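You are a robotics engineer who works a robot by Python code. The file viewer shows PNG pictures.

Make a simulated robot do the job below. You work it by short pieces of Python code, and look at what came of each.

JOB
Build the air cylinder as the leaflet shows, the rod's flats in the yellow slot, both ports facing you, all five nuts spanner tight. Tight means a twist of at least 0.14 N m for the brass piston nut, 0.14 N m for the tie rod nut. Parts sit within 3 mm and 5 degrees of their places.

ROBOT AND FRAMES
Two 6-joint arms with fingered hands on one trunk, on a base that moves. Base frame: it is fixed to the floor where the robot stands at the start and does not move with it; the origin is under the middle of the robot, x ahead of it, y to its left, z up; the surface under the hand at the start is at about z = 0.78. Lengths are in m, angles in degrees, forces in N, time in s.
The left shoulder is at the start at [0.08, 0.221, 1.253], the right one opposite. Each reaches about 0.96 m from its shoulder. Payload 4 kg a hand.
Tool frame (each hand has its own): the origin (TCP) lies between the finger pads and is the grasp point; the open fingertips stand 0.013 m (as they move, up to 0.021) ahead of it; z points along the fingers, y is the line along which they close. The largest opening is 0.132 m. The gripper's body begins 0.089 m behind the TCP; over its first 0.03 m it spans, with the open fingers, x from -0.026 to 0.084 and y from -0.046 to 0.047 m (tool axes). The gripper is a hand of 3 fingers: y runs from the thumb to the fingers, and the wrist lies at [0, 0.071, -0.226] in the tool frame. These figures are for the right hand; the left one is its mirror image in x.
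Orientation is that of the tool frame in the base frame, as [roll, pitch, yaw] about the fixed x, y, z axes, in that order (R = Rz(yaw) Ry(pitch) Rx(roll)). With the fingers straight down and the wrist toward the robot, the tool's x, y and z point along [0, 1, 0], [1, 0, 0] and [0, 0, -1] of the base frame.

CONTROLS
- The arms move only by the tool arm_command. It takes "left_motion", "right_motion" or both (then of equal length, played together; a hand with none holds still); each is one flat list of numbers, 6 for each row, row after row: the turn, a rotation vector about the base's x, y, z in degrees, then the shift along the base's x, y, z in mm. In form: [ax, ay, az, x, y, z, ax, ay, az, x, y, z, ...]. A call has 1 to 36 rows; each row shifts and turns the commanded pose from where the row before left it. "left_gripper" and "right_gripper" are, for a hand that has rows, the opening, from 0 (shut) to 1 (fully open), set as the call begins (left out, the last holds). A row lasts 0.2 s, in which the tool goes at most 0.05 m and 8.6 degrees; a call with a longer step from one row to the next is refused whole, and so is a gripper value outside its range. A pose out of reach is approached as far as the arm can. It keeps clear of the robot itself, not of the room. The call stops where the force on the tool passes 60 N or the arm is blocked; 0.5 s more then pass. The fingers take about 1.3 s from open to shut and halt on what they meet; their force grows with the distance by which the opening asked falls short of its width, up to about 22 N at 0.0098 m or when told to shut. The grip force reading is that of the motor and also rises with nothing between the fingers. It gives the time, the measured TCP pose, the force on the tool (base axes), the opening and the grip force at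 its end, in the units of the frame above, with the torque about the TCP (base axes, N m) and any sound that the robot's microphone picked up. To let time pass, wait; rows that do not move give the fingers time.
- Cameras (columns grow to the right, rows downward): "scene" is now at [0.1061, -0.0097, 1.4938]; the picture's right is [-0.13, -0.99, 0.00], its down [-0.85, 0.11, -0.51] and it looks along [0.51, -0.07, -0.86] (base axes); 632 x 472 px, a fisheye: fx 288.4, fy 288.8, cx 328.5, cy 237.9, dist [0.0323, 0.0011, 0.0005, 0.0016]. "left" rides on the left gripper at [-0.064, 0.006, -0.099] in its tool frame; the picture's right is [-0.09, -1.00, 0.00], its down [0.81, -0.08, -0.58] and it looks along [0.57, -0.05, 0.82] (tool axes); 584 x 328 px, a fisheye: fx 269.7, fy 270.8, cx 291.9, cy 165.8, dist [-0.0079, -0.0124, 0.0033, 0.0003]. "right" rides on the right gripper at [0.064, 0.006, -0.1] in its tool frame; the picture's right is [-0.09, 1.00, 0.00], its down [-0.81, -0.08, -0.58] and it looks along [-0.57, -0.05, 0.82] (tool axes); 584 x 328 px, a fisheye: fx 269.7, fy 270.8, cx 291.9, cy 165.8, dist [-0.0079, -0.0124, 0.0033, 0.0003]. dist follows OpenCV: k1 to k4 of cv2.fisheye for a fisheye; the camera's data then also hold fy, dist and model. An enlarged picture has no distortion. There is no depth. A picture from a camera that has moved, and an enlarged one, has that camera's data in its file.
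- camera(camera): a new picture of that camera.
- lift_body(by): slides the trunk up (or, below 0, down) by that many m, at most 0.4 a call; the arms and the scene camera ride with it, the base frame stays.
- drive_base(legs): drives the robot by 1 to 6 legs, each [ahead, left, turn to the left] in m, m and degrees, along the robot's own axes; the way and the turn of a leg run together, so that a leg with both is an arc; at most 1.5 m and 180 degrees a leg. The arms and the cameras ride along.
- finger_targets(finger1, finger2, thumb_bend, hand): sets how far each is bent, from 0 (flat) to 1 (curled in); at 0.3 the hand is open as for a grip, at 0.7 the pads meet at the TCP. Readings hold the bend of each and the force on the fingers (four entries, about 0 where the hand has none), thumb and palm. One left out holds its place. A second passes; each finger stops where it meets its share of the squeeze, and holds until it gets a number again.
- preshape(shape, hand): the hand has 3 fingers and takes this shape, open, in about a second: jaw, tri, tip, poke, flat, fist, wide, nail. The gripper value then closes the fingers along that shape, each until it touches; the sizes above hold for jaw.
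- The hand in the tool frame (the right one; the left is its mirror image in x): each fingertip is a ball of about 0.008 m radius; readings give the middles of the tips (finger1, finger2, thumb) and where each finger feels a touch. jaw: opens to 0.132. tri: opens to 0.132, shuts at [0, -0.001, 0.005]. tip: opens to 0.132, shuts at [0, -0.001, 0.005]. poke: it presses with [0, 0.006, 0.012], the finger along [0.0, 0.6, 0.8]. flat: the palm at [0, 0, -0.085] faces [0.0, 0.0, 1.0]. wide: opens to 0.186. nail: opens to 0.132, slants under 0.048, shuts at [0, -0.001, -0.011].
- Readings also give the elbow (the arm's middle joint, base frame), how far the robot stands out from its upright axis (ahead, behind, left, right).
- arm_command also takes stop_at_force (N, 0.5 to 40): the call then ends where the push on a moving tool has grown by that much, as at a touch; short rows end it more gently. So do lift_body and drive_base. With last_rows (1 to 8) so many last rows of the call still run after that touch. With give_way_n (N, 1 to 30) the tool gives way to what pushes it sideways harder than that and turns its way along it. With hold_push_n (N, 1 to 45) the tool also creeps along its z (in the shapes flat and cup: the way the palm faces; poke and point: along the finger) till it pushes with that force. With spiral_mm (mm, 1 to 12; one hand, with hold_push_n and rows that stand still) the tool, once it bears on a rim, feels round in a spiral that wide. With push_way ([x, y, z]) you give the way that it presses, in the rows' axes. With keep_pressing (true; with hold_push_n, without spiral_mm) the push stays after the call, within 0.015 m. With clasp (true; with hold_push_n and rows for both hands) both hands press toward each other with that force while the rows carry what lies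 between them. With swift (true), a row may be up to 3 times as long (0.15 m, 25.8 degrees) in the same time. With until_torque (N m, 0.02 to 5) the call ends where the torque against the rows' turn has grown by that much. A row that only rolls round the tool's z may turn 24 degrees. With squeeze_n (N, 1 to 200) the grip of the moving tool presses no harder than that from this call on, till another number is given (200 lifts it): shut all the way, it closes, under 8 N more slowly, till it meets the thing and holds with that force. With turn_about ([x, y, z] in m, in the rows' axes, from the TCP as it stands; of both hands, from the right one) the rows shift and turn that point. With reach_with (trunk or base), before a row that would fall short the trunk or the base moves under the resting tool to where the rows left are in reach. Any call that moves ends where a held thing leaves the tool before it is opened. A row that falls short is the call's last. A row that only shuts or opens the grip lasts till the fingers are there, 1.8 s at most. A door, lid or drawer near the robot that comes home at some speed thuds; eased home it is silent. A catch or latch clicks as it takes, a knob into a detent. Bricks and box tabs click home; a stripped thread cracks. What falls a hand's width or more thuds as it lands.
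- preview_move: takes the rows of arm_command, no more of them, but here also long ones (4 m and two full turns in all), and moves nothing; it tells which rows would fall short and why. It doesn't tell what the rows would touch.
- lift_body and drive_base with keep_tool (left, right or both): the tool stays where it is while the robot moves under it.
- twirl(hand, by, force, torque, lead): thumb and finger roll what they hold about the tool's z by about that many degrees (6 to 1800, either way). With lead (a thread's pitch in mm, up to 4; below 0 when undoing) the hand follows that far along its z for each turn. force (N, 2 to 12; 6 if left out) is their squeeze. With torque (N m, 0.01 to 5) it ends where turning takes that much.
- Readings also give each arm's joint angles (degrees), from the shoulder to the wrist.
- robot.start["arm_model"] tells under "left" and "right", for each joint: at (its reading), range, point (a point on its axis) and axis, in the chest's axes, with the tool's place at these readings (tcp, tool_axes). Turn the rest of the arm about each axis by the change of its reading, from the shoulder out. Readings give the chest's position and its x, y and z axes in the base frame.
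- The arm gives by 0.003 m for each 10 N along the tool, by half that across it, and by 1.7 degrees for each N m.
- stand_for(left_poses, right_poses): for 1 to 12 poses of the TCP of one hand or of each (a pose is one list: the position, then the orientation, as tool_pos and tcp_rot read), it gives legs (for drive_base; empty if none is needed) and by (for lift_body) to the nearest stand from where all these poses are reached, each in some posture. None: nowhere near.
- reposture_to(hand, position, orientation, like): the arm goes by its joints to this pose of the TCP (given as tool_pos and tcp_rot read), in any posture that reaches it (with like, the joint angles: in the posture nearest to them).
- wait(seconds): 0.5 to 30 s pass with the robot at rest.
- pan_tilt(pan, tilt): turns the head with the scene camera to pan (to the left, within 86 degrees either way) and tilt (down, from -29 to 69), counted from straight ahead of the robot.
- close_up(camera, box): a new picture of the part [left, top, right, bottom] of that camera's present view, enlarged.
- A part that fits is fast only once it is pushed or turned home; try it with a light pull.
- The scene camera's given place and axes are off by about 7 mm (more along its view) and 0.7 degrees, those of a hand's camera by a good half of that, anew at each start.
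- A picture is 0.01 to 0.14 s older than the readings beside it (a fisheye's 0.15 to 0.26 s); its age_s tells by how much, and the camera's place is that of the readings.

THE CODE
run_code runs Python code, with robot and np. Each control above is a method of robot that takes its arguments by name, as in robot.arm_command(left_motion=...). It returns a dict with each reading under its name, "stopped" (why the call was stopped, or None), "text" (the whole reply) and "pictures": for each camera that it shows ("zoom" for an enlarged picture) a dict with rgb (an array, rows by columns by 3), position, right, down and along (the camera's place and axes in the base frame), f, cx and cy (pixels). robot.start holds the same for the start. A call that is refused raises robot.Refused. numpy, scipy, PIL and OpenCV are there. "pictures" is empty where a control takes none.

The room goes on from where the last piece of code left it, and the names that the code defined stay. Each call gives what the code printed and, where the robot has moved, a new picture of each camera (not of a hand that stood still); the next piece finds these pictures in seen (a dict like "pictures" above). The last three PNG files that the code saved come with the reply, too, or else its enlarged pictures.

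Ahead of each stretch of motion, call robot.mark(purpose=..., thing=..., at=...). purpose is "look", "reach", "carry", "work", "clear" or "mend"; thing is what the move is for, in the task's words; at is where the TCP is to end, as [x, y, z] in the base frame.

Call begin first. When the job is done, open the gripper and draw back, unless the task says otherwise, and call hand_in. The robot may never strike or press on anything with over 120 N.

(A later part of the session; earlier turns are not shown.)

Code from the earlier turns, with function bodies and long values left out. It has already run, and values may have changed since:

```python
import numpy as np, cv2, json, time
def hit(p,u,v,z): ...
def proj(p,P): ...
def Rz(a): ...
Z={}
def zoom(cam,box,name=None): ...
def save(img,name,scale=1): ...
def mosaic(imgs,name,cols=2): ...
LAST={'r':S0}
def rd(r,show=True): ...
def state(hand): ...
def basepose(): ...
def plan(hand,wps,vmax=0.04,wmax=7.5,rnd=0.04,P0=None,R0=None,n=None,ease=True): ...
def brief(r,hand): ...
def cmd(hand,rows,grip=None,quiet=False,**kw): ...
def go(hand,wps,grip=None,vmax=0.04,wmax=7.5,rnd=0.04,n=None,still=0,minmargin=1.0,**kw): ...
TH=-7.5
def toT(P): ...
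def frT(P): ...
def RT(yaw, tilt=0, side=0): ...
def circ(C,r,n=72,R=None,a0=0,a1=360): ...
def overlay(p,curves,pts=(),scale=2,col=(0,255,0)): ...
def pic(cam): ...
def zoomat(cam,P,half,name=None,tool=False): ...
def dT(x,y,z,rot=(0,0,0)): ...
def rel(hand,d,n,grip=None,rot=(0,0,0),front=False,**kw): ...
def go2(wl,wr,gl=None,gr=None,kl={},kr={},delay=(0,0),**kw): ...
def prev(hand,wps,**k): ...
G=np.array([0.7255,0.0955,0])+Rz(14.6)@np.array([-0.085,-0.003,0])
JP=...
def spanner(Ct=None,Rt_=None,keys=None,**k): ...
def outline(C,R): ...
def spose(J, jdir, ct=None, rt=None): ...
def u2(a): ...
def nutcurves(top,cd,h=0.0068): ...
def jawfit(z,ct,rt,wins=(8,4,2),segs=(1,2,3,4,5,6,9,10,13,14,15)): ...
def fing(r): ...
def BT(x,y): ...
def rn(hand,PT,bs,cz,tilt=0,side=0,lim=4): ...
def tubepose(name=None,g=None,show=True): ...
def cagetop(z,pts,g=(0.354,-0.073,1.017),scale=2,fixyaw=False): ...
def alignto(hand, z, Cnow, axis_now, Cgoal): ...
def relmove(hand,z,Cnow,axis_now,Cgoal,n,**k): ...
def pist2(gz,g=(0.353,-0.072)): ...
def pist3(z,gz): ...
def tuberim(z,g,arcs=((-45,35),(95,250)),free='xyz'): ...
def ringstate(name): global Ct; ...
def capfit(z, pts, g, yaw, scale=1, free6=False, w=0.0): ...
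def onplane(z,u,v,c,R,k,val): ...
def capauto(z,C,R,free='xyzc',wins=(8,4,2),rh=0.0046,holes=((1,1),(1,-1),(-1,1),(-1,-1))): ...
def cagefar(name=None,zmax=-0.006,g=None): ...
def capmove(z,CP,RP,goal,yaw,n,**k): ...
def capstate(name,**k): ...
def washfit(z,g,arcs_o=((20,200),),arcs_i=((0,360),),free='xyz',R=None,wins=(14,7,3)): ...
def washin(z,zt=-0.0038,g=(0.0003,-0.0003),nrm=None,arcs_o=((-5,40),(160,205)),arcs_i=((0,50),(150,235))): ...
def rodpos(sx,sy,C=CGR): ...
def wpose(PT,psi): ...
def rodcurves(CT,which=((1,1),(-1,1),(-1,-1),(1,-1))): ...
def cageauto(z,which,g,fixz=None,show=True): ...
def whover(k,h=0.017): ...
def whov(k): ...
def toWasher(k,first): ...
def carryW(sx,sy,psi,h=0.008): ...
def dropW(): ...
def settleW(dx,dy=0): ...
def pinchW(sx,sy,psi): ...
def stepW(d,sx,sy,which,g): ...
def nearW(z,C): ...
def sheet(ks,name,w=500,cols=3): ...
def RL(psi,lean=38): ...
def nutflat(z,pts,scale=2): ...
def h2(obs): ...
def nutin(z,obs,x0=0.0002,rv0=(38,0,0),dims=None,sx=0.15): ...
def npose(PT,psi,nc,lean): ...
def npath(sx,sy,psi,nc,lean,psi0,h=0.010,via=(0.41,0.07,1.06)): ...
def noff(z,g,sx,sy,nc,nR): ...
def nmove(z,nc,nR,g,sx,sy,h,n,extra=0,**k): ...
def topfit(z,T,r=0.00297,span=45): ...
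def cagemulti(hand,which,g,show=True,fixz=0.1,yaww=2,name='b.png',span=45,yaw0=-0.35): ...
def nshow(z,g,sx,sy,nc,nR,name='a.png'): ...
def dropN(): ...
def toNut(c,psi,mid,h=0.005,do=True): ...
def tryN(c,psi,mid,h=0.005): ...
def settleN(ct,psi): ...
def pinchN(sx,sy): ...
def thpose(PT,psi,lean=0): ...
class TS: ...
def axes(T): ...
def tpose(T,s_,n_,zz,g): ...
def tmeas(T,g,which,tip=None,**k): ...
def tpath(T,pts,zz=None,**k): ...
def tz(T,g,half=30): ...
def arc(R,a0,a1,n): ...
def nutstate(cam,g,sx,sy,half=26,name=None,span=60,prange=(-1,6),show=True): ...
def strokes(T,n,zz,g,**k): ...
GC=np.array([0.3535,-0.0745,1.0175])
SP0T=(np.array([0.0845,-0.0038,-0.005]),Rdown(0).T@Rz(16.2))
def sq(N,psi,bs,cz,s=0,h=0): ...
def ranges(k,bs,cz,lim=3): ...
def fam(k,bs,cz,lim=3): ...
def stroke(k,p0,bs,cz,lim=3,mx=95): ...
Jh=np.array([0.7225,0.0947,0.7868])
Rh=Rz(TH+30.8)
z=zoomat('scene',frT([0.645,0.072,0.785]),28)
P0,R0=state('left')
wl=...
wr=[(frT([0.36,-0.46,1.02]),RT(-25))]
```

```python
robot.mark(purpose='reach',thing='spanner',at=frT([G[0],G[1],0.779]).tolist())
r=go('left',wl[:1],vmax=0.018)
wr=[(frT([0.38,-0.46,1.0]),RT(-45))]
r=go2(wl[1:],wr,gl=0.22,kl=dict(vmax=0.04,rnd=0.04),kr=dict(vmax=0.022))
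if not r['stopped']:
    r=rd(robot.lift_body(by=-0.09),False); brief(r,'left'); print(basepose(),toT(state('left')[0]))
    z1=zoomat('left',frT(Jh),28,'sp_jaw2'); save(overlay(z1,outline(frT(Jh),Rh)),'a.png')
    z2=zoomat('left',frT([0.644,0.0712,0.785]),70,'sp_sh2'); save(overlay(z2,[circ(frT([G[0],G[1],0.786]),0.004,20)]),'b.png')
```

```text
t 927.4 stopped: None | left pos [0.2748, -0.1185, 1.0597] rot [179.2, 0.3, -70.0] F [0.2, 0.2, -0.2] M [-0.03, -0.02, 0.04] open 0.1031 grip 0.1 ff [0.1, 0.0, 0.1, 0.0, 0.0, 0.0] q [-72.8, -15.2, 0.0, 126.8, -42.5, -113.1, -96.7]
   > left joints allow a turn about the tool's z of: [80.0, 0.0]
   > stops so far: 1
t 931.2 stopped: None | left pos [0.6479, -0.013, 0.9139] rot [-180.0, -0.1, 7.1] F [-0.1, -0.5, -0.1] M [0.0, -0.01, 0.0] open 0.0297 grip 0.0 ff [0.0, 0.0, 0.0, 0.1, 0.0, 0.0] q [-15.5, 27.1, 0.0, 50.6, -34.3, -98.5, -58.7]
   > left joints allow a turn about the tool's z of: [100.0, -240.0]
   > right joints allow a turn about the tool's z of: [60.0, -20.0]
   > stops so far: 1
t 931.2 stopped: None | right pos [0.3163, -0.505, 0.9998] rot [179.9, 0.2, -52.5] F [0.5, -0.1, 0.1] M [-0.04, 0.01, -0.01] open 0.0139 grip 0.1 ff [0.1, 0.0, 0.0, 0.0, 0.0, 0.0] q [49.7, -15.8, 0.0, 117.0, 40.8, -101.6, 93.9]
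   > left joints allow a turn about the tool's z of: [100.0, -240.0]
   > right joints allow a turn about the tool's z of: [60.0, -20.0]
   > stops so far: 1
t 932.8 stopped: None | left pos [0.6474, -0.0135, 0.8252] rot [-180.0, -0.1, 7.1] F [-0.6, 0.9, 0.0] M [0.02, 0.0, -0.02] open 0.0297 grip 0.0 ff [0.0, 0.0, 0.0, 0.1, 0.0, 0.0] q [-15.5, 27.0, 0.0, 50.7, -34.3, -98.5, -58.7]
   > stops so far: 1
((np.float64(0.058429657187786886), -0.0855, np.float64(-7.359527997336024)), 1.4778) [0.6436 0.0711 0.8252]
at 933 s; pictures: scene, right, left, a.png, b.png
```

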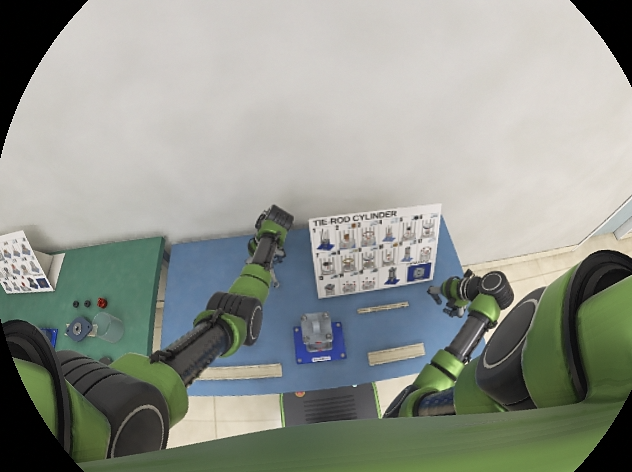

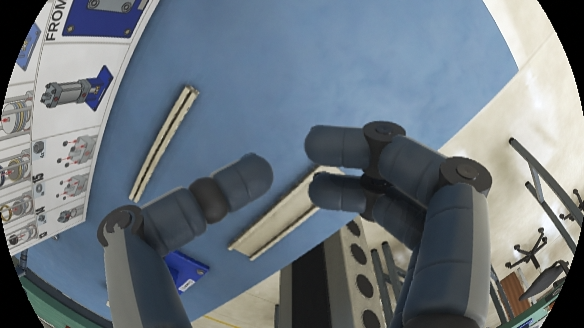

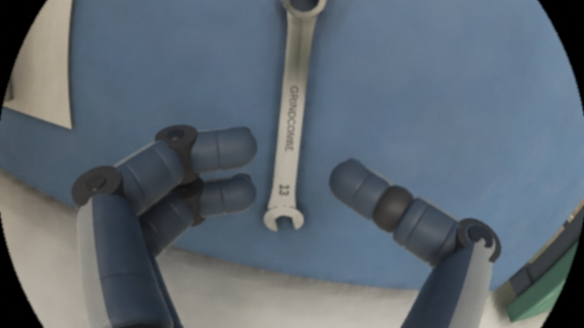

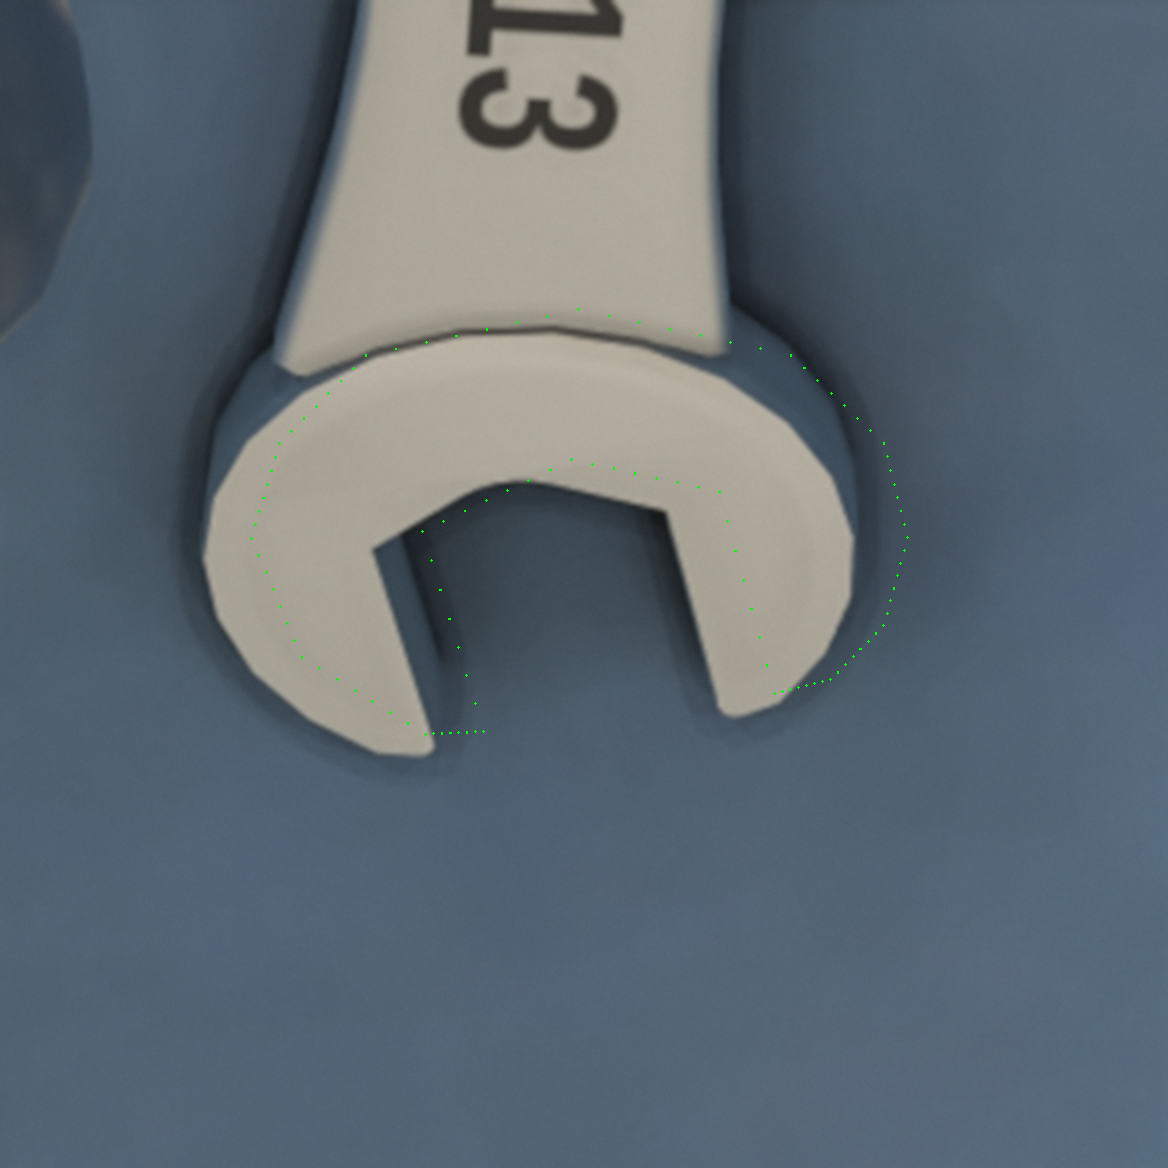

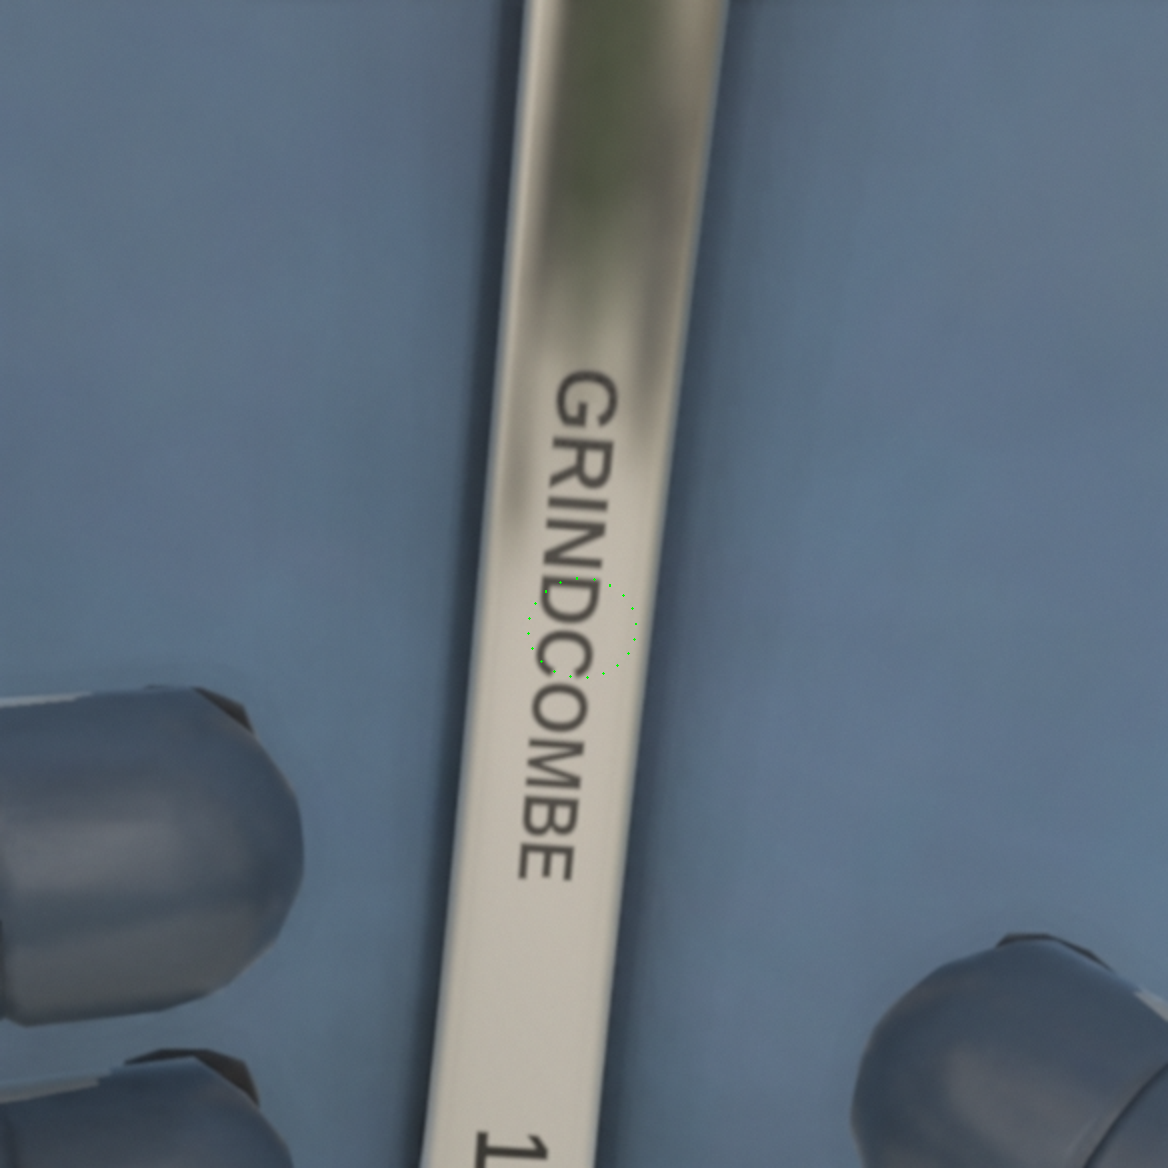

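```python
def jawm(z,JP,sc,zz=0.7868):
    Q={k:toT(hit(z,u/sc,v/sc,zz)) for k,(u,v) in JP.items()}
    d=Q['tr']-Q['jr']+Q['tl']-Q['jl']; a=np.degrees(np.arctan2(d[1],d[0])); c=(Q['jr']+Q['jl'])/2+u2(a)*0.00375
    P,R=z['tool']; print('jaw',c.round(4),round(a,1),'in tool',(R.T@(frT(c)-P)*1000).round(1),'width',((Q['jl']-Q['jr'])@u2(a+90)*1000).round(2)); return c,a
c_,a_=jawm(Z['sp_jaw2'],dict(jr=(373,549),jl=(667,512),tr=(434,748),tl=(720,708)),2)
jawm(Z['sp_jaw'],JP,1.5)
for nm,pts,sc in (('sp_sh2',[(476,600),(654,610),(460,800),(634,810),(500,300),(690,310)],2),):
    z=Z[nm]; P,R=z['tool']; print([ (R.T@(hit(z,u/sc,v/sc,0.7855)-P)*1000).round(1) for u,v in pts])
print(LAST['r']['left_fingertips'])
mosaic([Z['sp1']['rgb'],Z['sp2']['rgb'],Z['sp3']['rgb']],'a.png',3)
```

```text
jaw [0.7244 0.0929 0.7868] 30.3 in tool [82.5 -1.8 40.3] width 13.51
jaw [0.7248 0.0953 0.7868] 30.8 in tool [84.7 -3.4 36.9] width 13.57
[array([-2.1,  7. , 41.5]), array([-2.6, -6.1, 41.5]), array([14.9,  7.1, 41.5]), array([14.5, -6.6, 41.5]), array([-24.1,   6.8,  41.5]), array([-24.6,  -6. ,  41.5])]
[[-0.0126, 0.0222, -0.011], [0.0125, 0.0221, -0.0113], [0.0, -0.0239, -0.0129]]
at 933 s; pictures: a.png
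```

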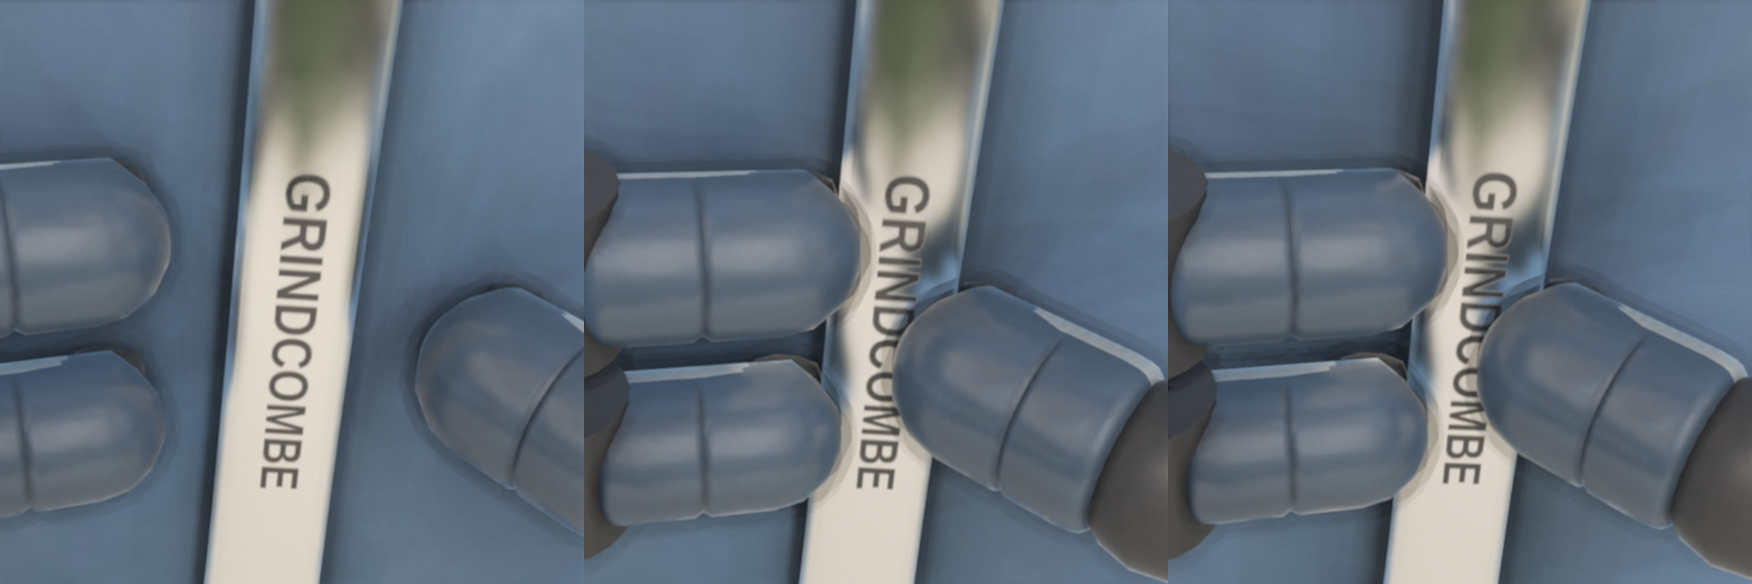

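```python
P,R=state('left')
d=R@np.array([-0.0012,0.0013,0]); d[2]=-0.0432
r=rel('left',d,6,grip=0.19,front=True)
r=cmd('left',[0.0]*6*4,hold_push_n=3)
print(r['left_fingertips'])
z=zoomat('left',[0,0,0],70,'sp1b',tool=True); mosaic([Z['sp1']['rgb'],z['rgb']],'a.png')
```

```text
t 934.8 stopped: None | left pos [0.6451, -0.0148, 0.7806] rot [-180.0, -0.1, 7.1] F [-0.6, -0.4, -0.2] M [-0.01, 0.01, 0.01] open 0.0238 grip 0.1 ff [0.0, 0.1, 0.0, 0.0, 0.1, 0.0] q [-15.8, 32.4, 0.0, 33.4, -33.8, -88.8, -52.0]
   > left joints allow a turn about the tool's z of: [100.0, -10.0]
   > stops so far: 1
t 936.0 stopped: None | left pos [0.6462, -0.0141, 0.7797] rot [-179.9, -0.1, 7.1] F [0.0, 0.3, 4.3] M [0.09, 0.01, -0.03] open 0.0246 grip 0.1 ff [0.0, 0.0, 0.0, 0.1, 4.6, 0.1] q [-15.7, 33.5, 0.0, 30.8, -34.0, -87.6, -51.2]
   > left_mean force: [-0.25, 0.39, 1.48]
   > left_touch: [-, -, [-0.0008, -0.0203, -0.0013]]
   > right_mean force: [0.31, -0.08, 0.05]
   > left joints allow a turn about the tool's z of: [100.0, -10.0]
   > stops so far: 1
[[-0.0114, 0.0218, -0.01], [0.0113, 0.0203, -0.0098], [0.0002, -0.0212, -0.0116]]
at 936 s; pictures: scene, left, a.png
```

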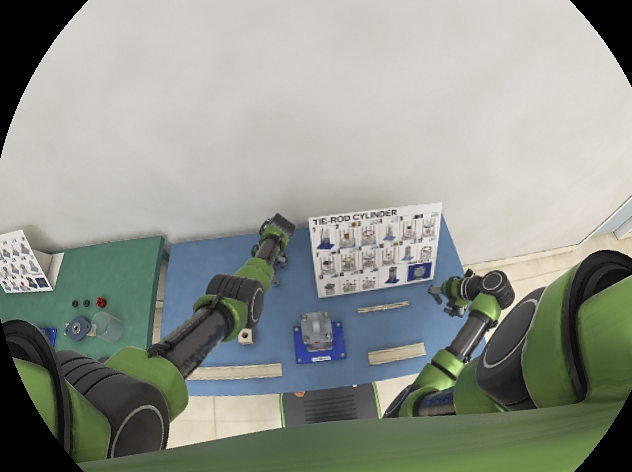

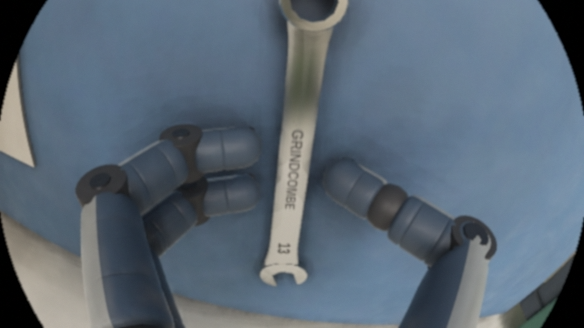

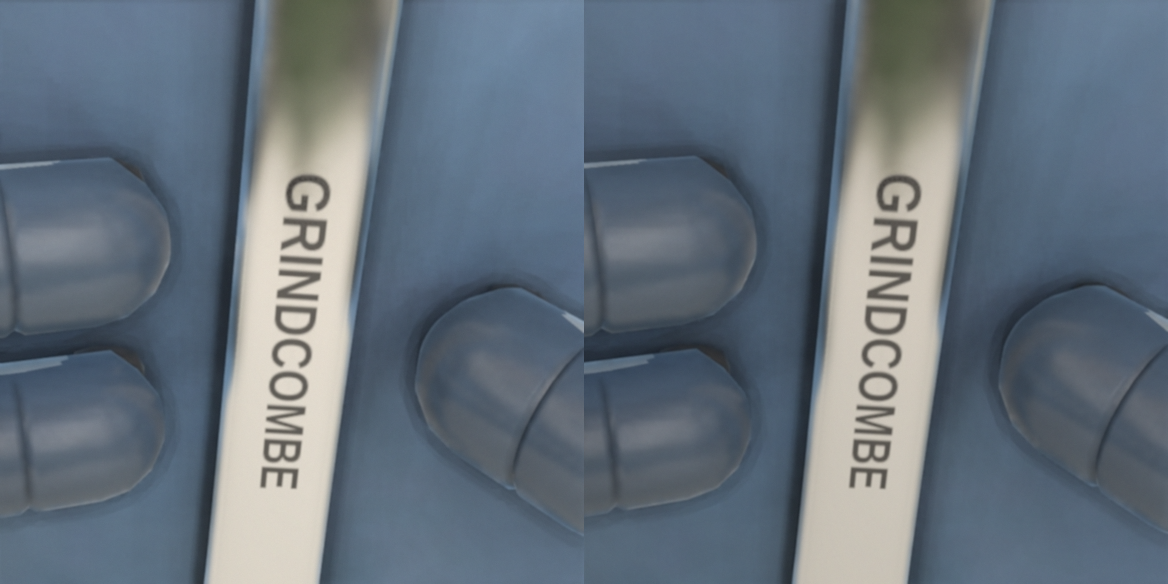

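```python
r=cmd('left',[0.0]*6*5,grip=0,squeeze_n=10,hold_push_n=3); print(r['left_fingertips'])
ff=r['left_finger forces']
if min(ff[0],ff[1],ff[4])>2:
    robot.mark(purpose='carry',thing='spanner',at=frT([0.45,0.02,1.012]).tolist())
    r=rel('left',[0,0,0.008],5)
    r=cmd('left',dT(0,0,1.5)*3,grip=0,squeeze_n=16); print(r['left_fingertips'])
    ct,rt,a=spanner(*SP0T); P,R=a['tool']; S=jawfit(a,ct,rt)
    zb=zoomat('left',[0,0,0],70,'sp3b',tool=True)
    mosaic([overlay(a,outline(P+R@S[0],R@S[1]),scale=1),zb['rgb']],'a.png')
```

```text
t 938.0 stopped: None | left pos [0.6474, -0.0146, 0.7786] rot [-180.0, -0.1, 7.1] F [1.2, -0.5, 4.2] M [0.03, 0.03, 0.03] open 0.0064 grip 10.1 ff [3.8, 3.3, 0.1, 0.0, 7.1, 0.1] q [-15.6, 33.2, 0.0, 31.6, -33.9, -87.9, -51.5]
   > left_mean force: [0.04, -0.84, 3.46]
   > left_touch: [[-0.0112, 0.0053, -0.0047], [0.011, 0.005, -0.0039], [0.0012, -0.0074, -0.0047]]
   > right_mean force: [0.01, 0.24, -0.03]
   > left joints allow a turn about the tool's z of: [100.0, -10.0]
   > stops so far: 1
[[-0.0123, 0.0101, -0.0106], [0.012, 0.0102, -0.0118], [-0.0005, -0.011, -0.0136]]
t 939.6 stopped: None | left pos [0.6448, -0.0146, 0.7864] rot [-180.0, -0.1, 7.1] F [-0.6, 0.5, -0.7] M [0.01, -0.03, -0.01] open 0.0056 grip 10.3 ff [3.2, 3.3, 0.1, 0.0, 9.2, 0.0] q [-15.7, 31.0, 0.0, 37.0, -33.8, -90.6, -53.2]
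   > left_touch: [[-0.0128, 0.0043, -0.0041], [0.0117, 0.0052, -0.0036], [-0.0006, -0.0077, -0.0054]]
   > left joints allow a turn about the tool's z of: [100.0, -20.0]
   > stops so far: 1
t 940.8 stopped: None | left pos [0.6465, -0.013, 0.7907] rot [-180.0, 0.0, 7.1] F [0.4, 0.0, -1.0] M [0.01, 0.01, 0.01] open 0.0046 grip 16.0 ff [6.1, 5.8, 0.0, 0.0, 16.9, 0.0] q [-15.6, 30.6, 0.0, 38.4, -33.9, -91.4, -53.9]
   > left_touch: [[-0.0112, 0.0038, -0.0044], [0.0112, 0.0047, -0.003], [0.0003, -0.0072, -0.0044]]
   > left joints allow a turn about the tool's z of: [100.0, -20.0]
   > stops so far: 1
[[-0.0123, 0.0101, -0.0106], [0.0123, 0.0097, -0.0105], [-0.0005, -0.011, -0.0136]]
{'jr': 1.0, 'jl': 1.0, 'tr': 1.0, 'tl': 1.0, '13': 1.0, 'G': 0.91, 'BE': 0.96} res 1.2
jaw in tool [83.8 -4.9 -5.4] jaw dir/up in tool [ 0.96  -0.281  0.013] [ 0.027  0.046 -0.999] | bench [0.7229 0.0969 0.7982] dir 30.8 up [ 0.039 -0.039  0.998]
jaw d pitch,yaw [0.12 0.04] inl 29 / 38 tool [83.8 -4.8 -5.6]
at 941 s; pictures: scene, left, a.png
```

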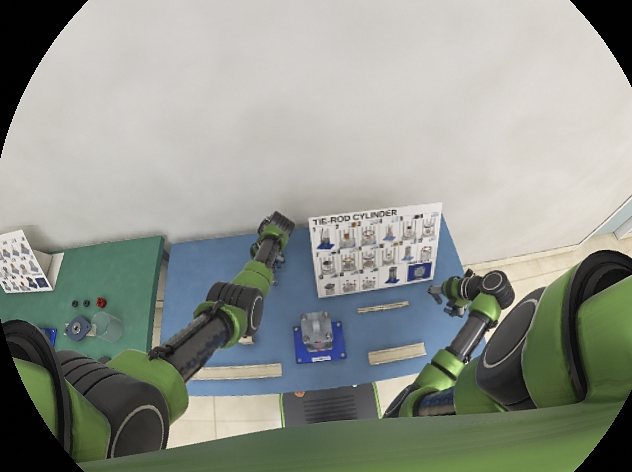

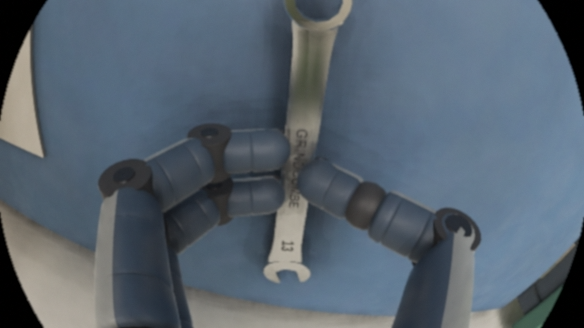

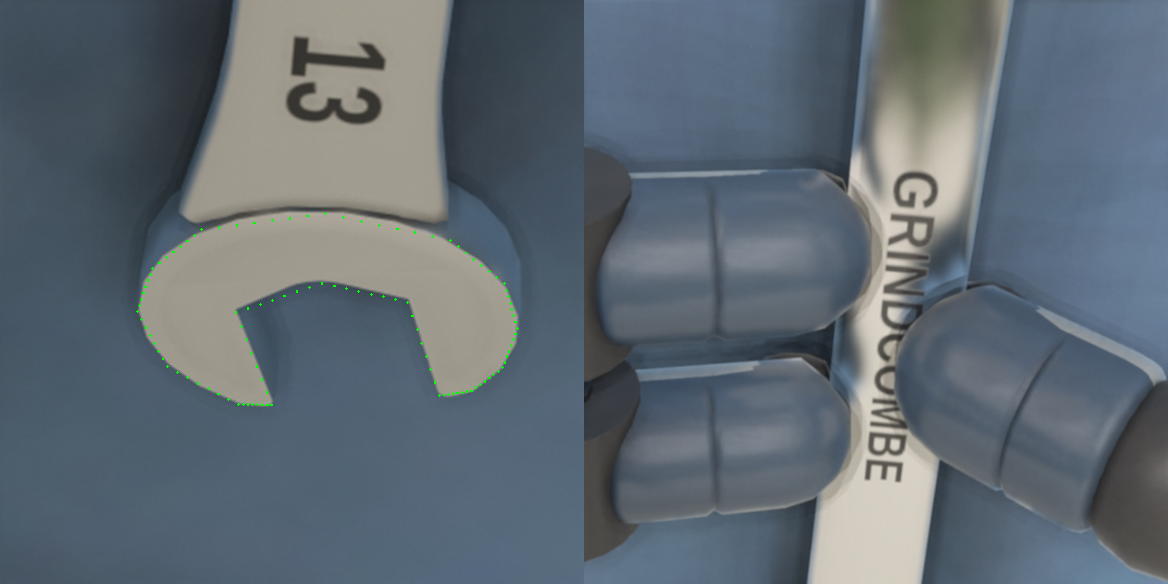

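```python
SPT=S
r=rd(robot.lift_body(by=0.107),False); brief(r,'left'); print(basepose(),toT(state('left')[0]))
ND=239.0; NTOP=lambda k,g:rodpos(*k,g)-[0,0,0.0051]
Wg=spose(NTOP((1,1),GC)-0.034*u2(ND)+[0,0,0.005],ND-1); print(toT(Wg[0]))
for mid in ([(frT([0.585,0.09,0.905]),RT(75)),(frT([0.54,0.08,0.96]),RT(150)),(frT([0.49,0.06,1.015]),RT(205))],
            [(frT([0.60,0.10,0.90]),RT(75)),(frT([0.55,0.09,0.95]),RT(150)),(frT([0.49,0.06,1.015]),RT(205))]):
    print(prev('left',mid+[Wg],vmax=0.025,wmax=7,rnd=0.03))
```

```text
t 942.6 stopped: None | left pos [0.6467, -0.0137, 0.8962] rot [-180.0, 0.0, 7.1] F [-0.3, 0.2, -0.8] M [-0.01, -0.02, -0.03] open 0.0046 grip 16.0 ff [6.1, 5.9, 0.0, 0.0, 18.3, 0.0] q [-15.6, 30.8, 0.0, 38.1, -33.9, -91.2, -53.8]
   > left_touch: [[-0.0123, 0.0045, -0.0036], [0.0128, 0.0051, -0.003], [0.0007, -0.0079, -0.0053]]
   > stops so far: 1
((np.float64(0.05682965718778689), -0.086, np.float64(-7.359527997336024)), 1.5863) [0.643  0.0708 0.8962]
[0.4584 0.0423 1.0099]
((np.float64(-3.5), np.float64(9.0), array([-11., -15.,   0., 116.,  24., -71., 141.])), 31, 'left hand would fall short: row 11, 12, 13, 14, 15, 16, 17, 18, 19, 20, 21 (row 11: joint 5 at its end (1 is at the shoulder); short by 0.007 m and 6.0 degrees; another p')
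((np.float64(-1.3), np.float64(9.0), array([-11., -15.,   0., 116.,  24., -71., 141.])), 31, 'left hand would fall short: row 12, 13, 14, 16 (row 12: joint 5 at its end (1 is at the shoulder); short by 0.003 m and 2.0 degrees; another posture of the arm reaches th')
at 943 s; pictures: scene, right, left
```

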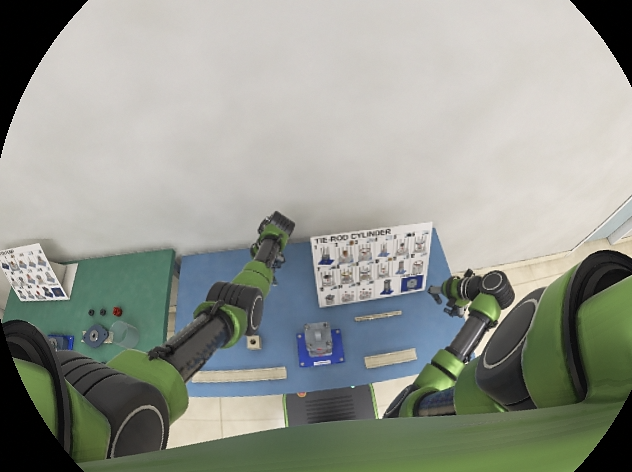

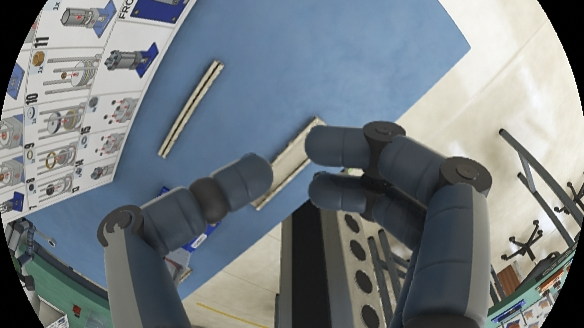

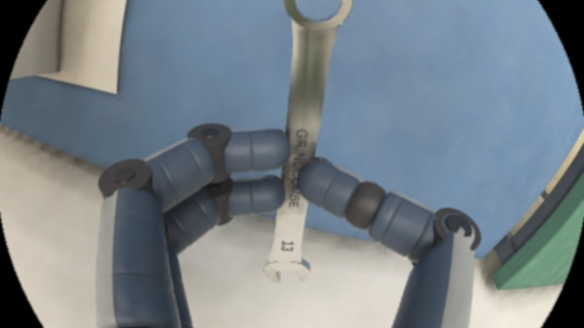

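```python
for mid in ([(frT([0.595,0.08,0.905]),RL(70,8)),(frT([0.545,0.075,0.95]),RL(140,8)),(frT([0.49,0.06,1.012]),RL(200,1))],):
    wps=mid+[Wg]; o=prev('left',wps,vmax=0.025,wmax=7,rnd=0.03); print(o)
ps=plan('left',wps,vmax=0.025,wmax=7,rnd=0.03)
for P,R in ps[::3]+ps[-1:]: print(toT(P).round(3),'jaw',toT(P+R@SPT[0]).round(3),'ring',toT(P+R@np.array([-0.067,0,-0.005])).round(3),'wrist',toT(P+R@np.array([0,0.071,-0.226])).round(3))
```

```text
((np.float64(0.9), np.float64(8.5), array([-11., -15.,   0., 116.,  24., -71., 141.])), 31, 'every row is in reach')
[0.643 0.071 0.896] jaw [0.723 0.097 0.902] ring [0.578 0.054 0.901] wrist [0.661 0.002 1.122]
[0.628 0.074 0.899] jaw [0.697 0.122 0.906] ring [0.571 0.039 0.903] wrist [0.658 0.02  1.128]
[0.61  0.077 0.902] jaw [0.657 0.147 0.909] ring [0.569 0.024 0.906] wrist [0.647 0.044 1.134]
[0.593 0.08  0.907] jaw [0.612 0.161 0.912] ring [0.573 0.016 0.912] wrist [0.63  0.068 1.141]
[0.578 0.078 0.92 ] jaw [0.567 0.162 0.925] ring [0.582 0.011 0.925] wrist [0.617 0.081 1.154]
[0.563 0.077 0.934] jaw [0.523 0.151 0.939] ring [0.59  0.016 0.939] wrist [0.598 0.093 1.167]
[0.548 0.075 0.947] jaw [0.484 0.13  0.952] ring [0.595 0.028 0.952] wrist [0.575 0.103 1.181]
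[0.53  0.071 0.967] jaw [0.451 0.1   0.971] ring [0.591 0.043 0.973] wrist [0.546 0.115 1.199]
[0.511 0.066 0.988] jaw [0.427 0.065 0.992] ring [0.578 0.062 0.994] wrist [0.511 0.122 1.218]
[0.492 0.06  1.008] jaw [0.413 0.03  1.014] ring [0.556 0.08  1.013] wrist [0.471 0.122 1.236]
[0.463 0.045 1.01 ] jaw [ 0.401 -0.011  1.017] ring [0.516 0.087 1.014] wrist [0.429 0.097 1.239]
[0.458 0.042 1.01 ] jaw [ 0.399 -0.017  1.017] ring [0.509 0.087 1.013] wrist [0.422 0.091 1.239]
at 943 s; pictures: scene
```

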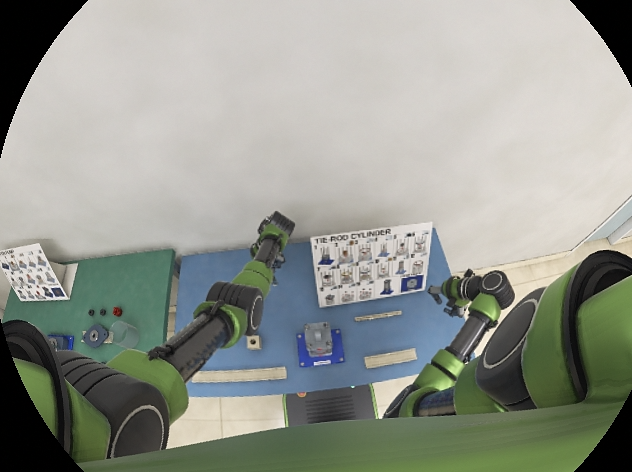

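```python
wps=[(frT([0.60,0.08,0.90]),RL(70,10)),(frT([0.55,0.075,0.94]),RL(140,10)),(frT([0.49,0.06,1.012]),RL(200,1)),Wg]
o=prev('left',wps,vmax=0.025,wmax=7,rnd=0.03); print(o)
if o[2].startswith('every') and o[0][0]>2:
    robot.mark(purpose='carry',thing='spanner to the far-left tie rod nut',at=Wg[0].tolist())
    r=go('left',wps,vmax=0.025,wmax=7,rnd=0.03)
    p=pic('left'); save(overlay(p,rodcurves(GC)),'c.png')
    a=zoomat('left',SPT[0]+[0.008,0,0],45,tool=True); P,R=a['tool']
    save(overlay(a,outline(P+R@SPT[0],R@SPT[1])+rodcurves(GC)),'a.png')
```

```text
((np.float64(3.8), np.float64(8.5), array([-11., -15.,   0., 116.,  24., -71., 141.])), 31, 'every row is in reach')
t 949.3 stopped: None | left pos [0.4604, -0.0165, 1.0131] rot [177.8, -1.4, -145.9] F [0.9, -0.5, -0.5] M [0.02, 0.0, 0.01] open 0.0045 grip 15.7 ff [6.1, 5.7, 0.0, 0.0, 23.8, 0.0] q [-10.6, -15.9, 0.0, 116.6, 24.3, -71.5, 140.9]
   > left_touch: [[-0.0132, 0.0052, -0.0042], [0.0136, 0.0049, -0.0029], [0.0004, -0.0073, -0.0044]]
   > left joints allow a turn about the tool's z of: [70.0, -20.0]
   > stops so far: 1
at 949 s; pictures: scene, left, c.png, a.png
```

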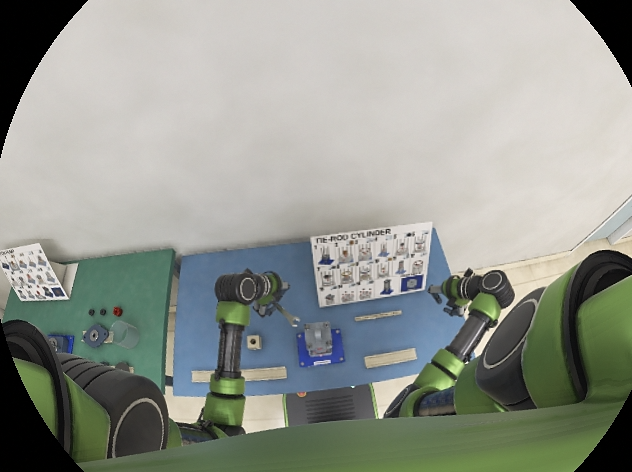

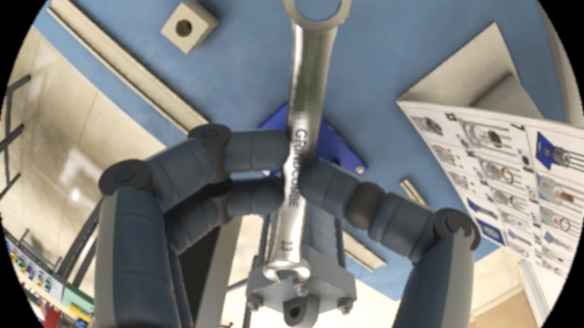

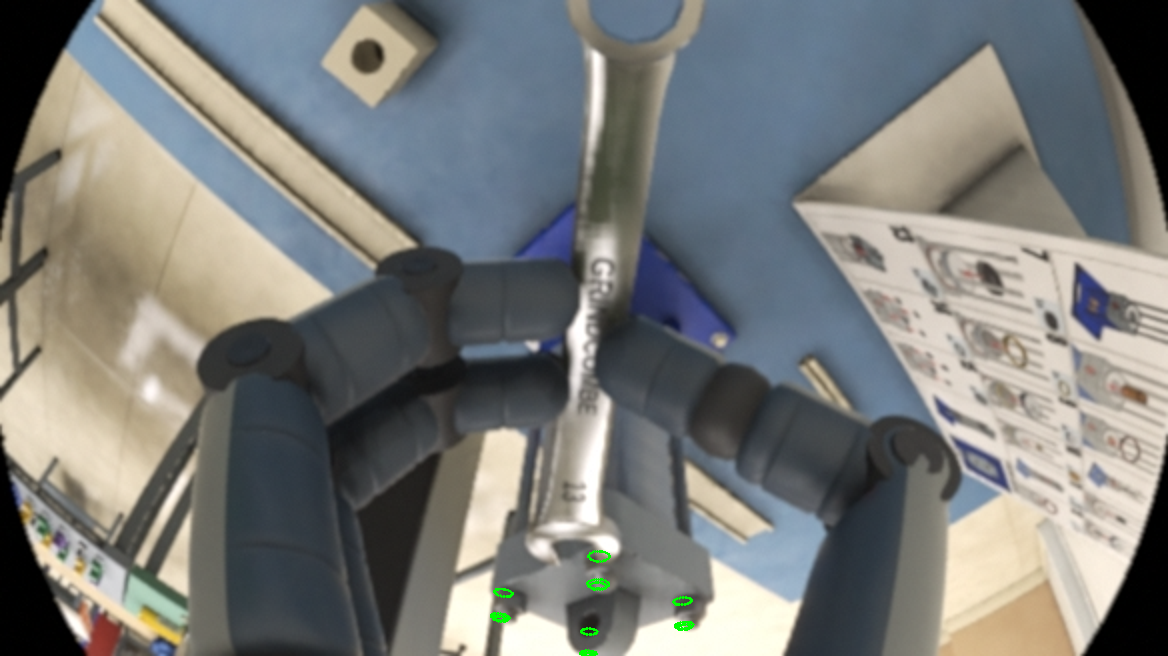

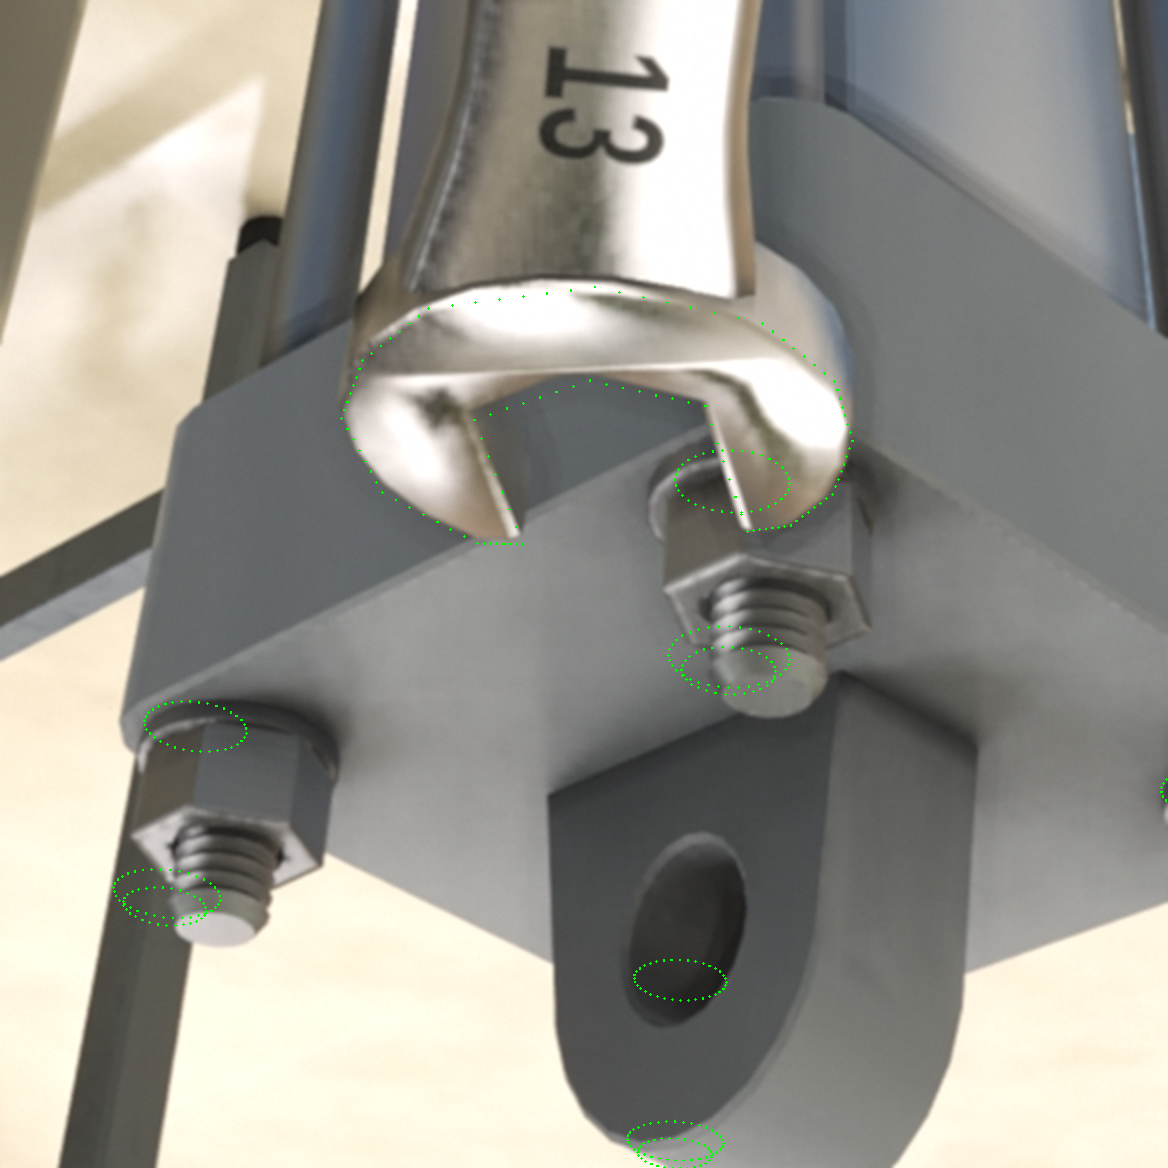

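```python
def smeas(k,g,rods,nd,span=70,fit=True,yaww=2,name='a.png',wins=(8,4,2)):
    global SPT
    if rods: g=cagemulti('left',rods,g,span=span,show=False,yaww=yaww)
    a=zoomat('left',SPT[0]+[0.004,0,0],30,'sm',tool=True); P,R=a['tool']
    S=jawfit(a,*SPT,wins=wins) if fit else SPT
    J=toT(P+R@S[0]); jd=np.degrees(np.arctan2(*toT(R@S[1][:,0])[1::-1])); jd=nd+(jd-nd+180)%360-180; d=J-NTOP(k,g)
    print('jaw-nut along,lat,z',np.round([d@u2(nd)*1000,d@u2(nd+90)*1000,d[2]*1000],1),'jd',jd.round(1),'up',toT(R@S[1][:,2]).round(3))
    save(overlay(a,outline(P+R@S[0],R@S[1])+nutcurves(frT(NTOP(k,g)),nd,h=0.0066)[:12]+[circ(frT(rodpos(*k,g)),0.003,30)]),name)
    return g,a,S,d,jd
g=toT(frT(GC))+np.array([-0.004,-0.001,0])
for kk in [(1,1),(-1,1),(1,-1)]: print(kk,proj(a,frT(rodpos(*kk,g)))*2)
g,a,S,d,jd=smeas((1,1),GC+[0.001,-0.004,0.0],[(1,1),(-1,1),(1,-1)],239,span=90)
```

```text
(1, 1) [693.8086 695.1982]
(-1, 1) [139.5798 925.6405]
(1, -1) [1198.3723  991.6939]
cage [ 0.3549 -0.0782  1.0179] yaw 0.66 res 2.01
jaw d pitch,yaw [-0.15  0.02] inl 17 / 31 tool [83.8 -4.8 -5.4]
jaw-nut along,lat,z [-35.4  -4.1   7.9] jd 237.9 up [-0.007  0.003  1.   ]
at 949 s; pictures: b.png, a.png
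```

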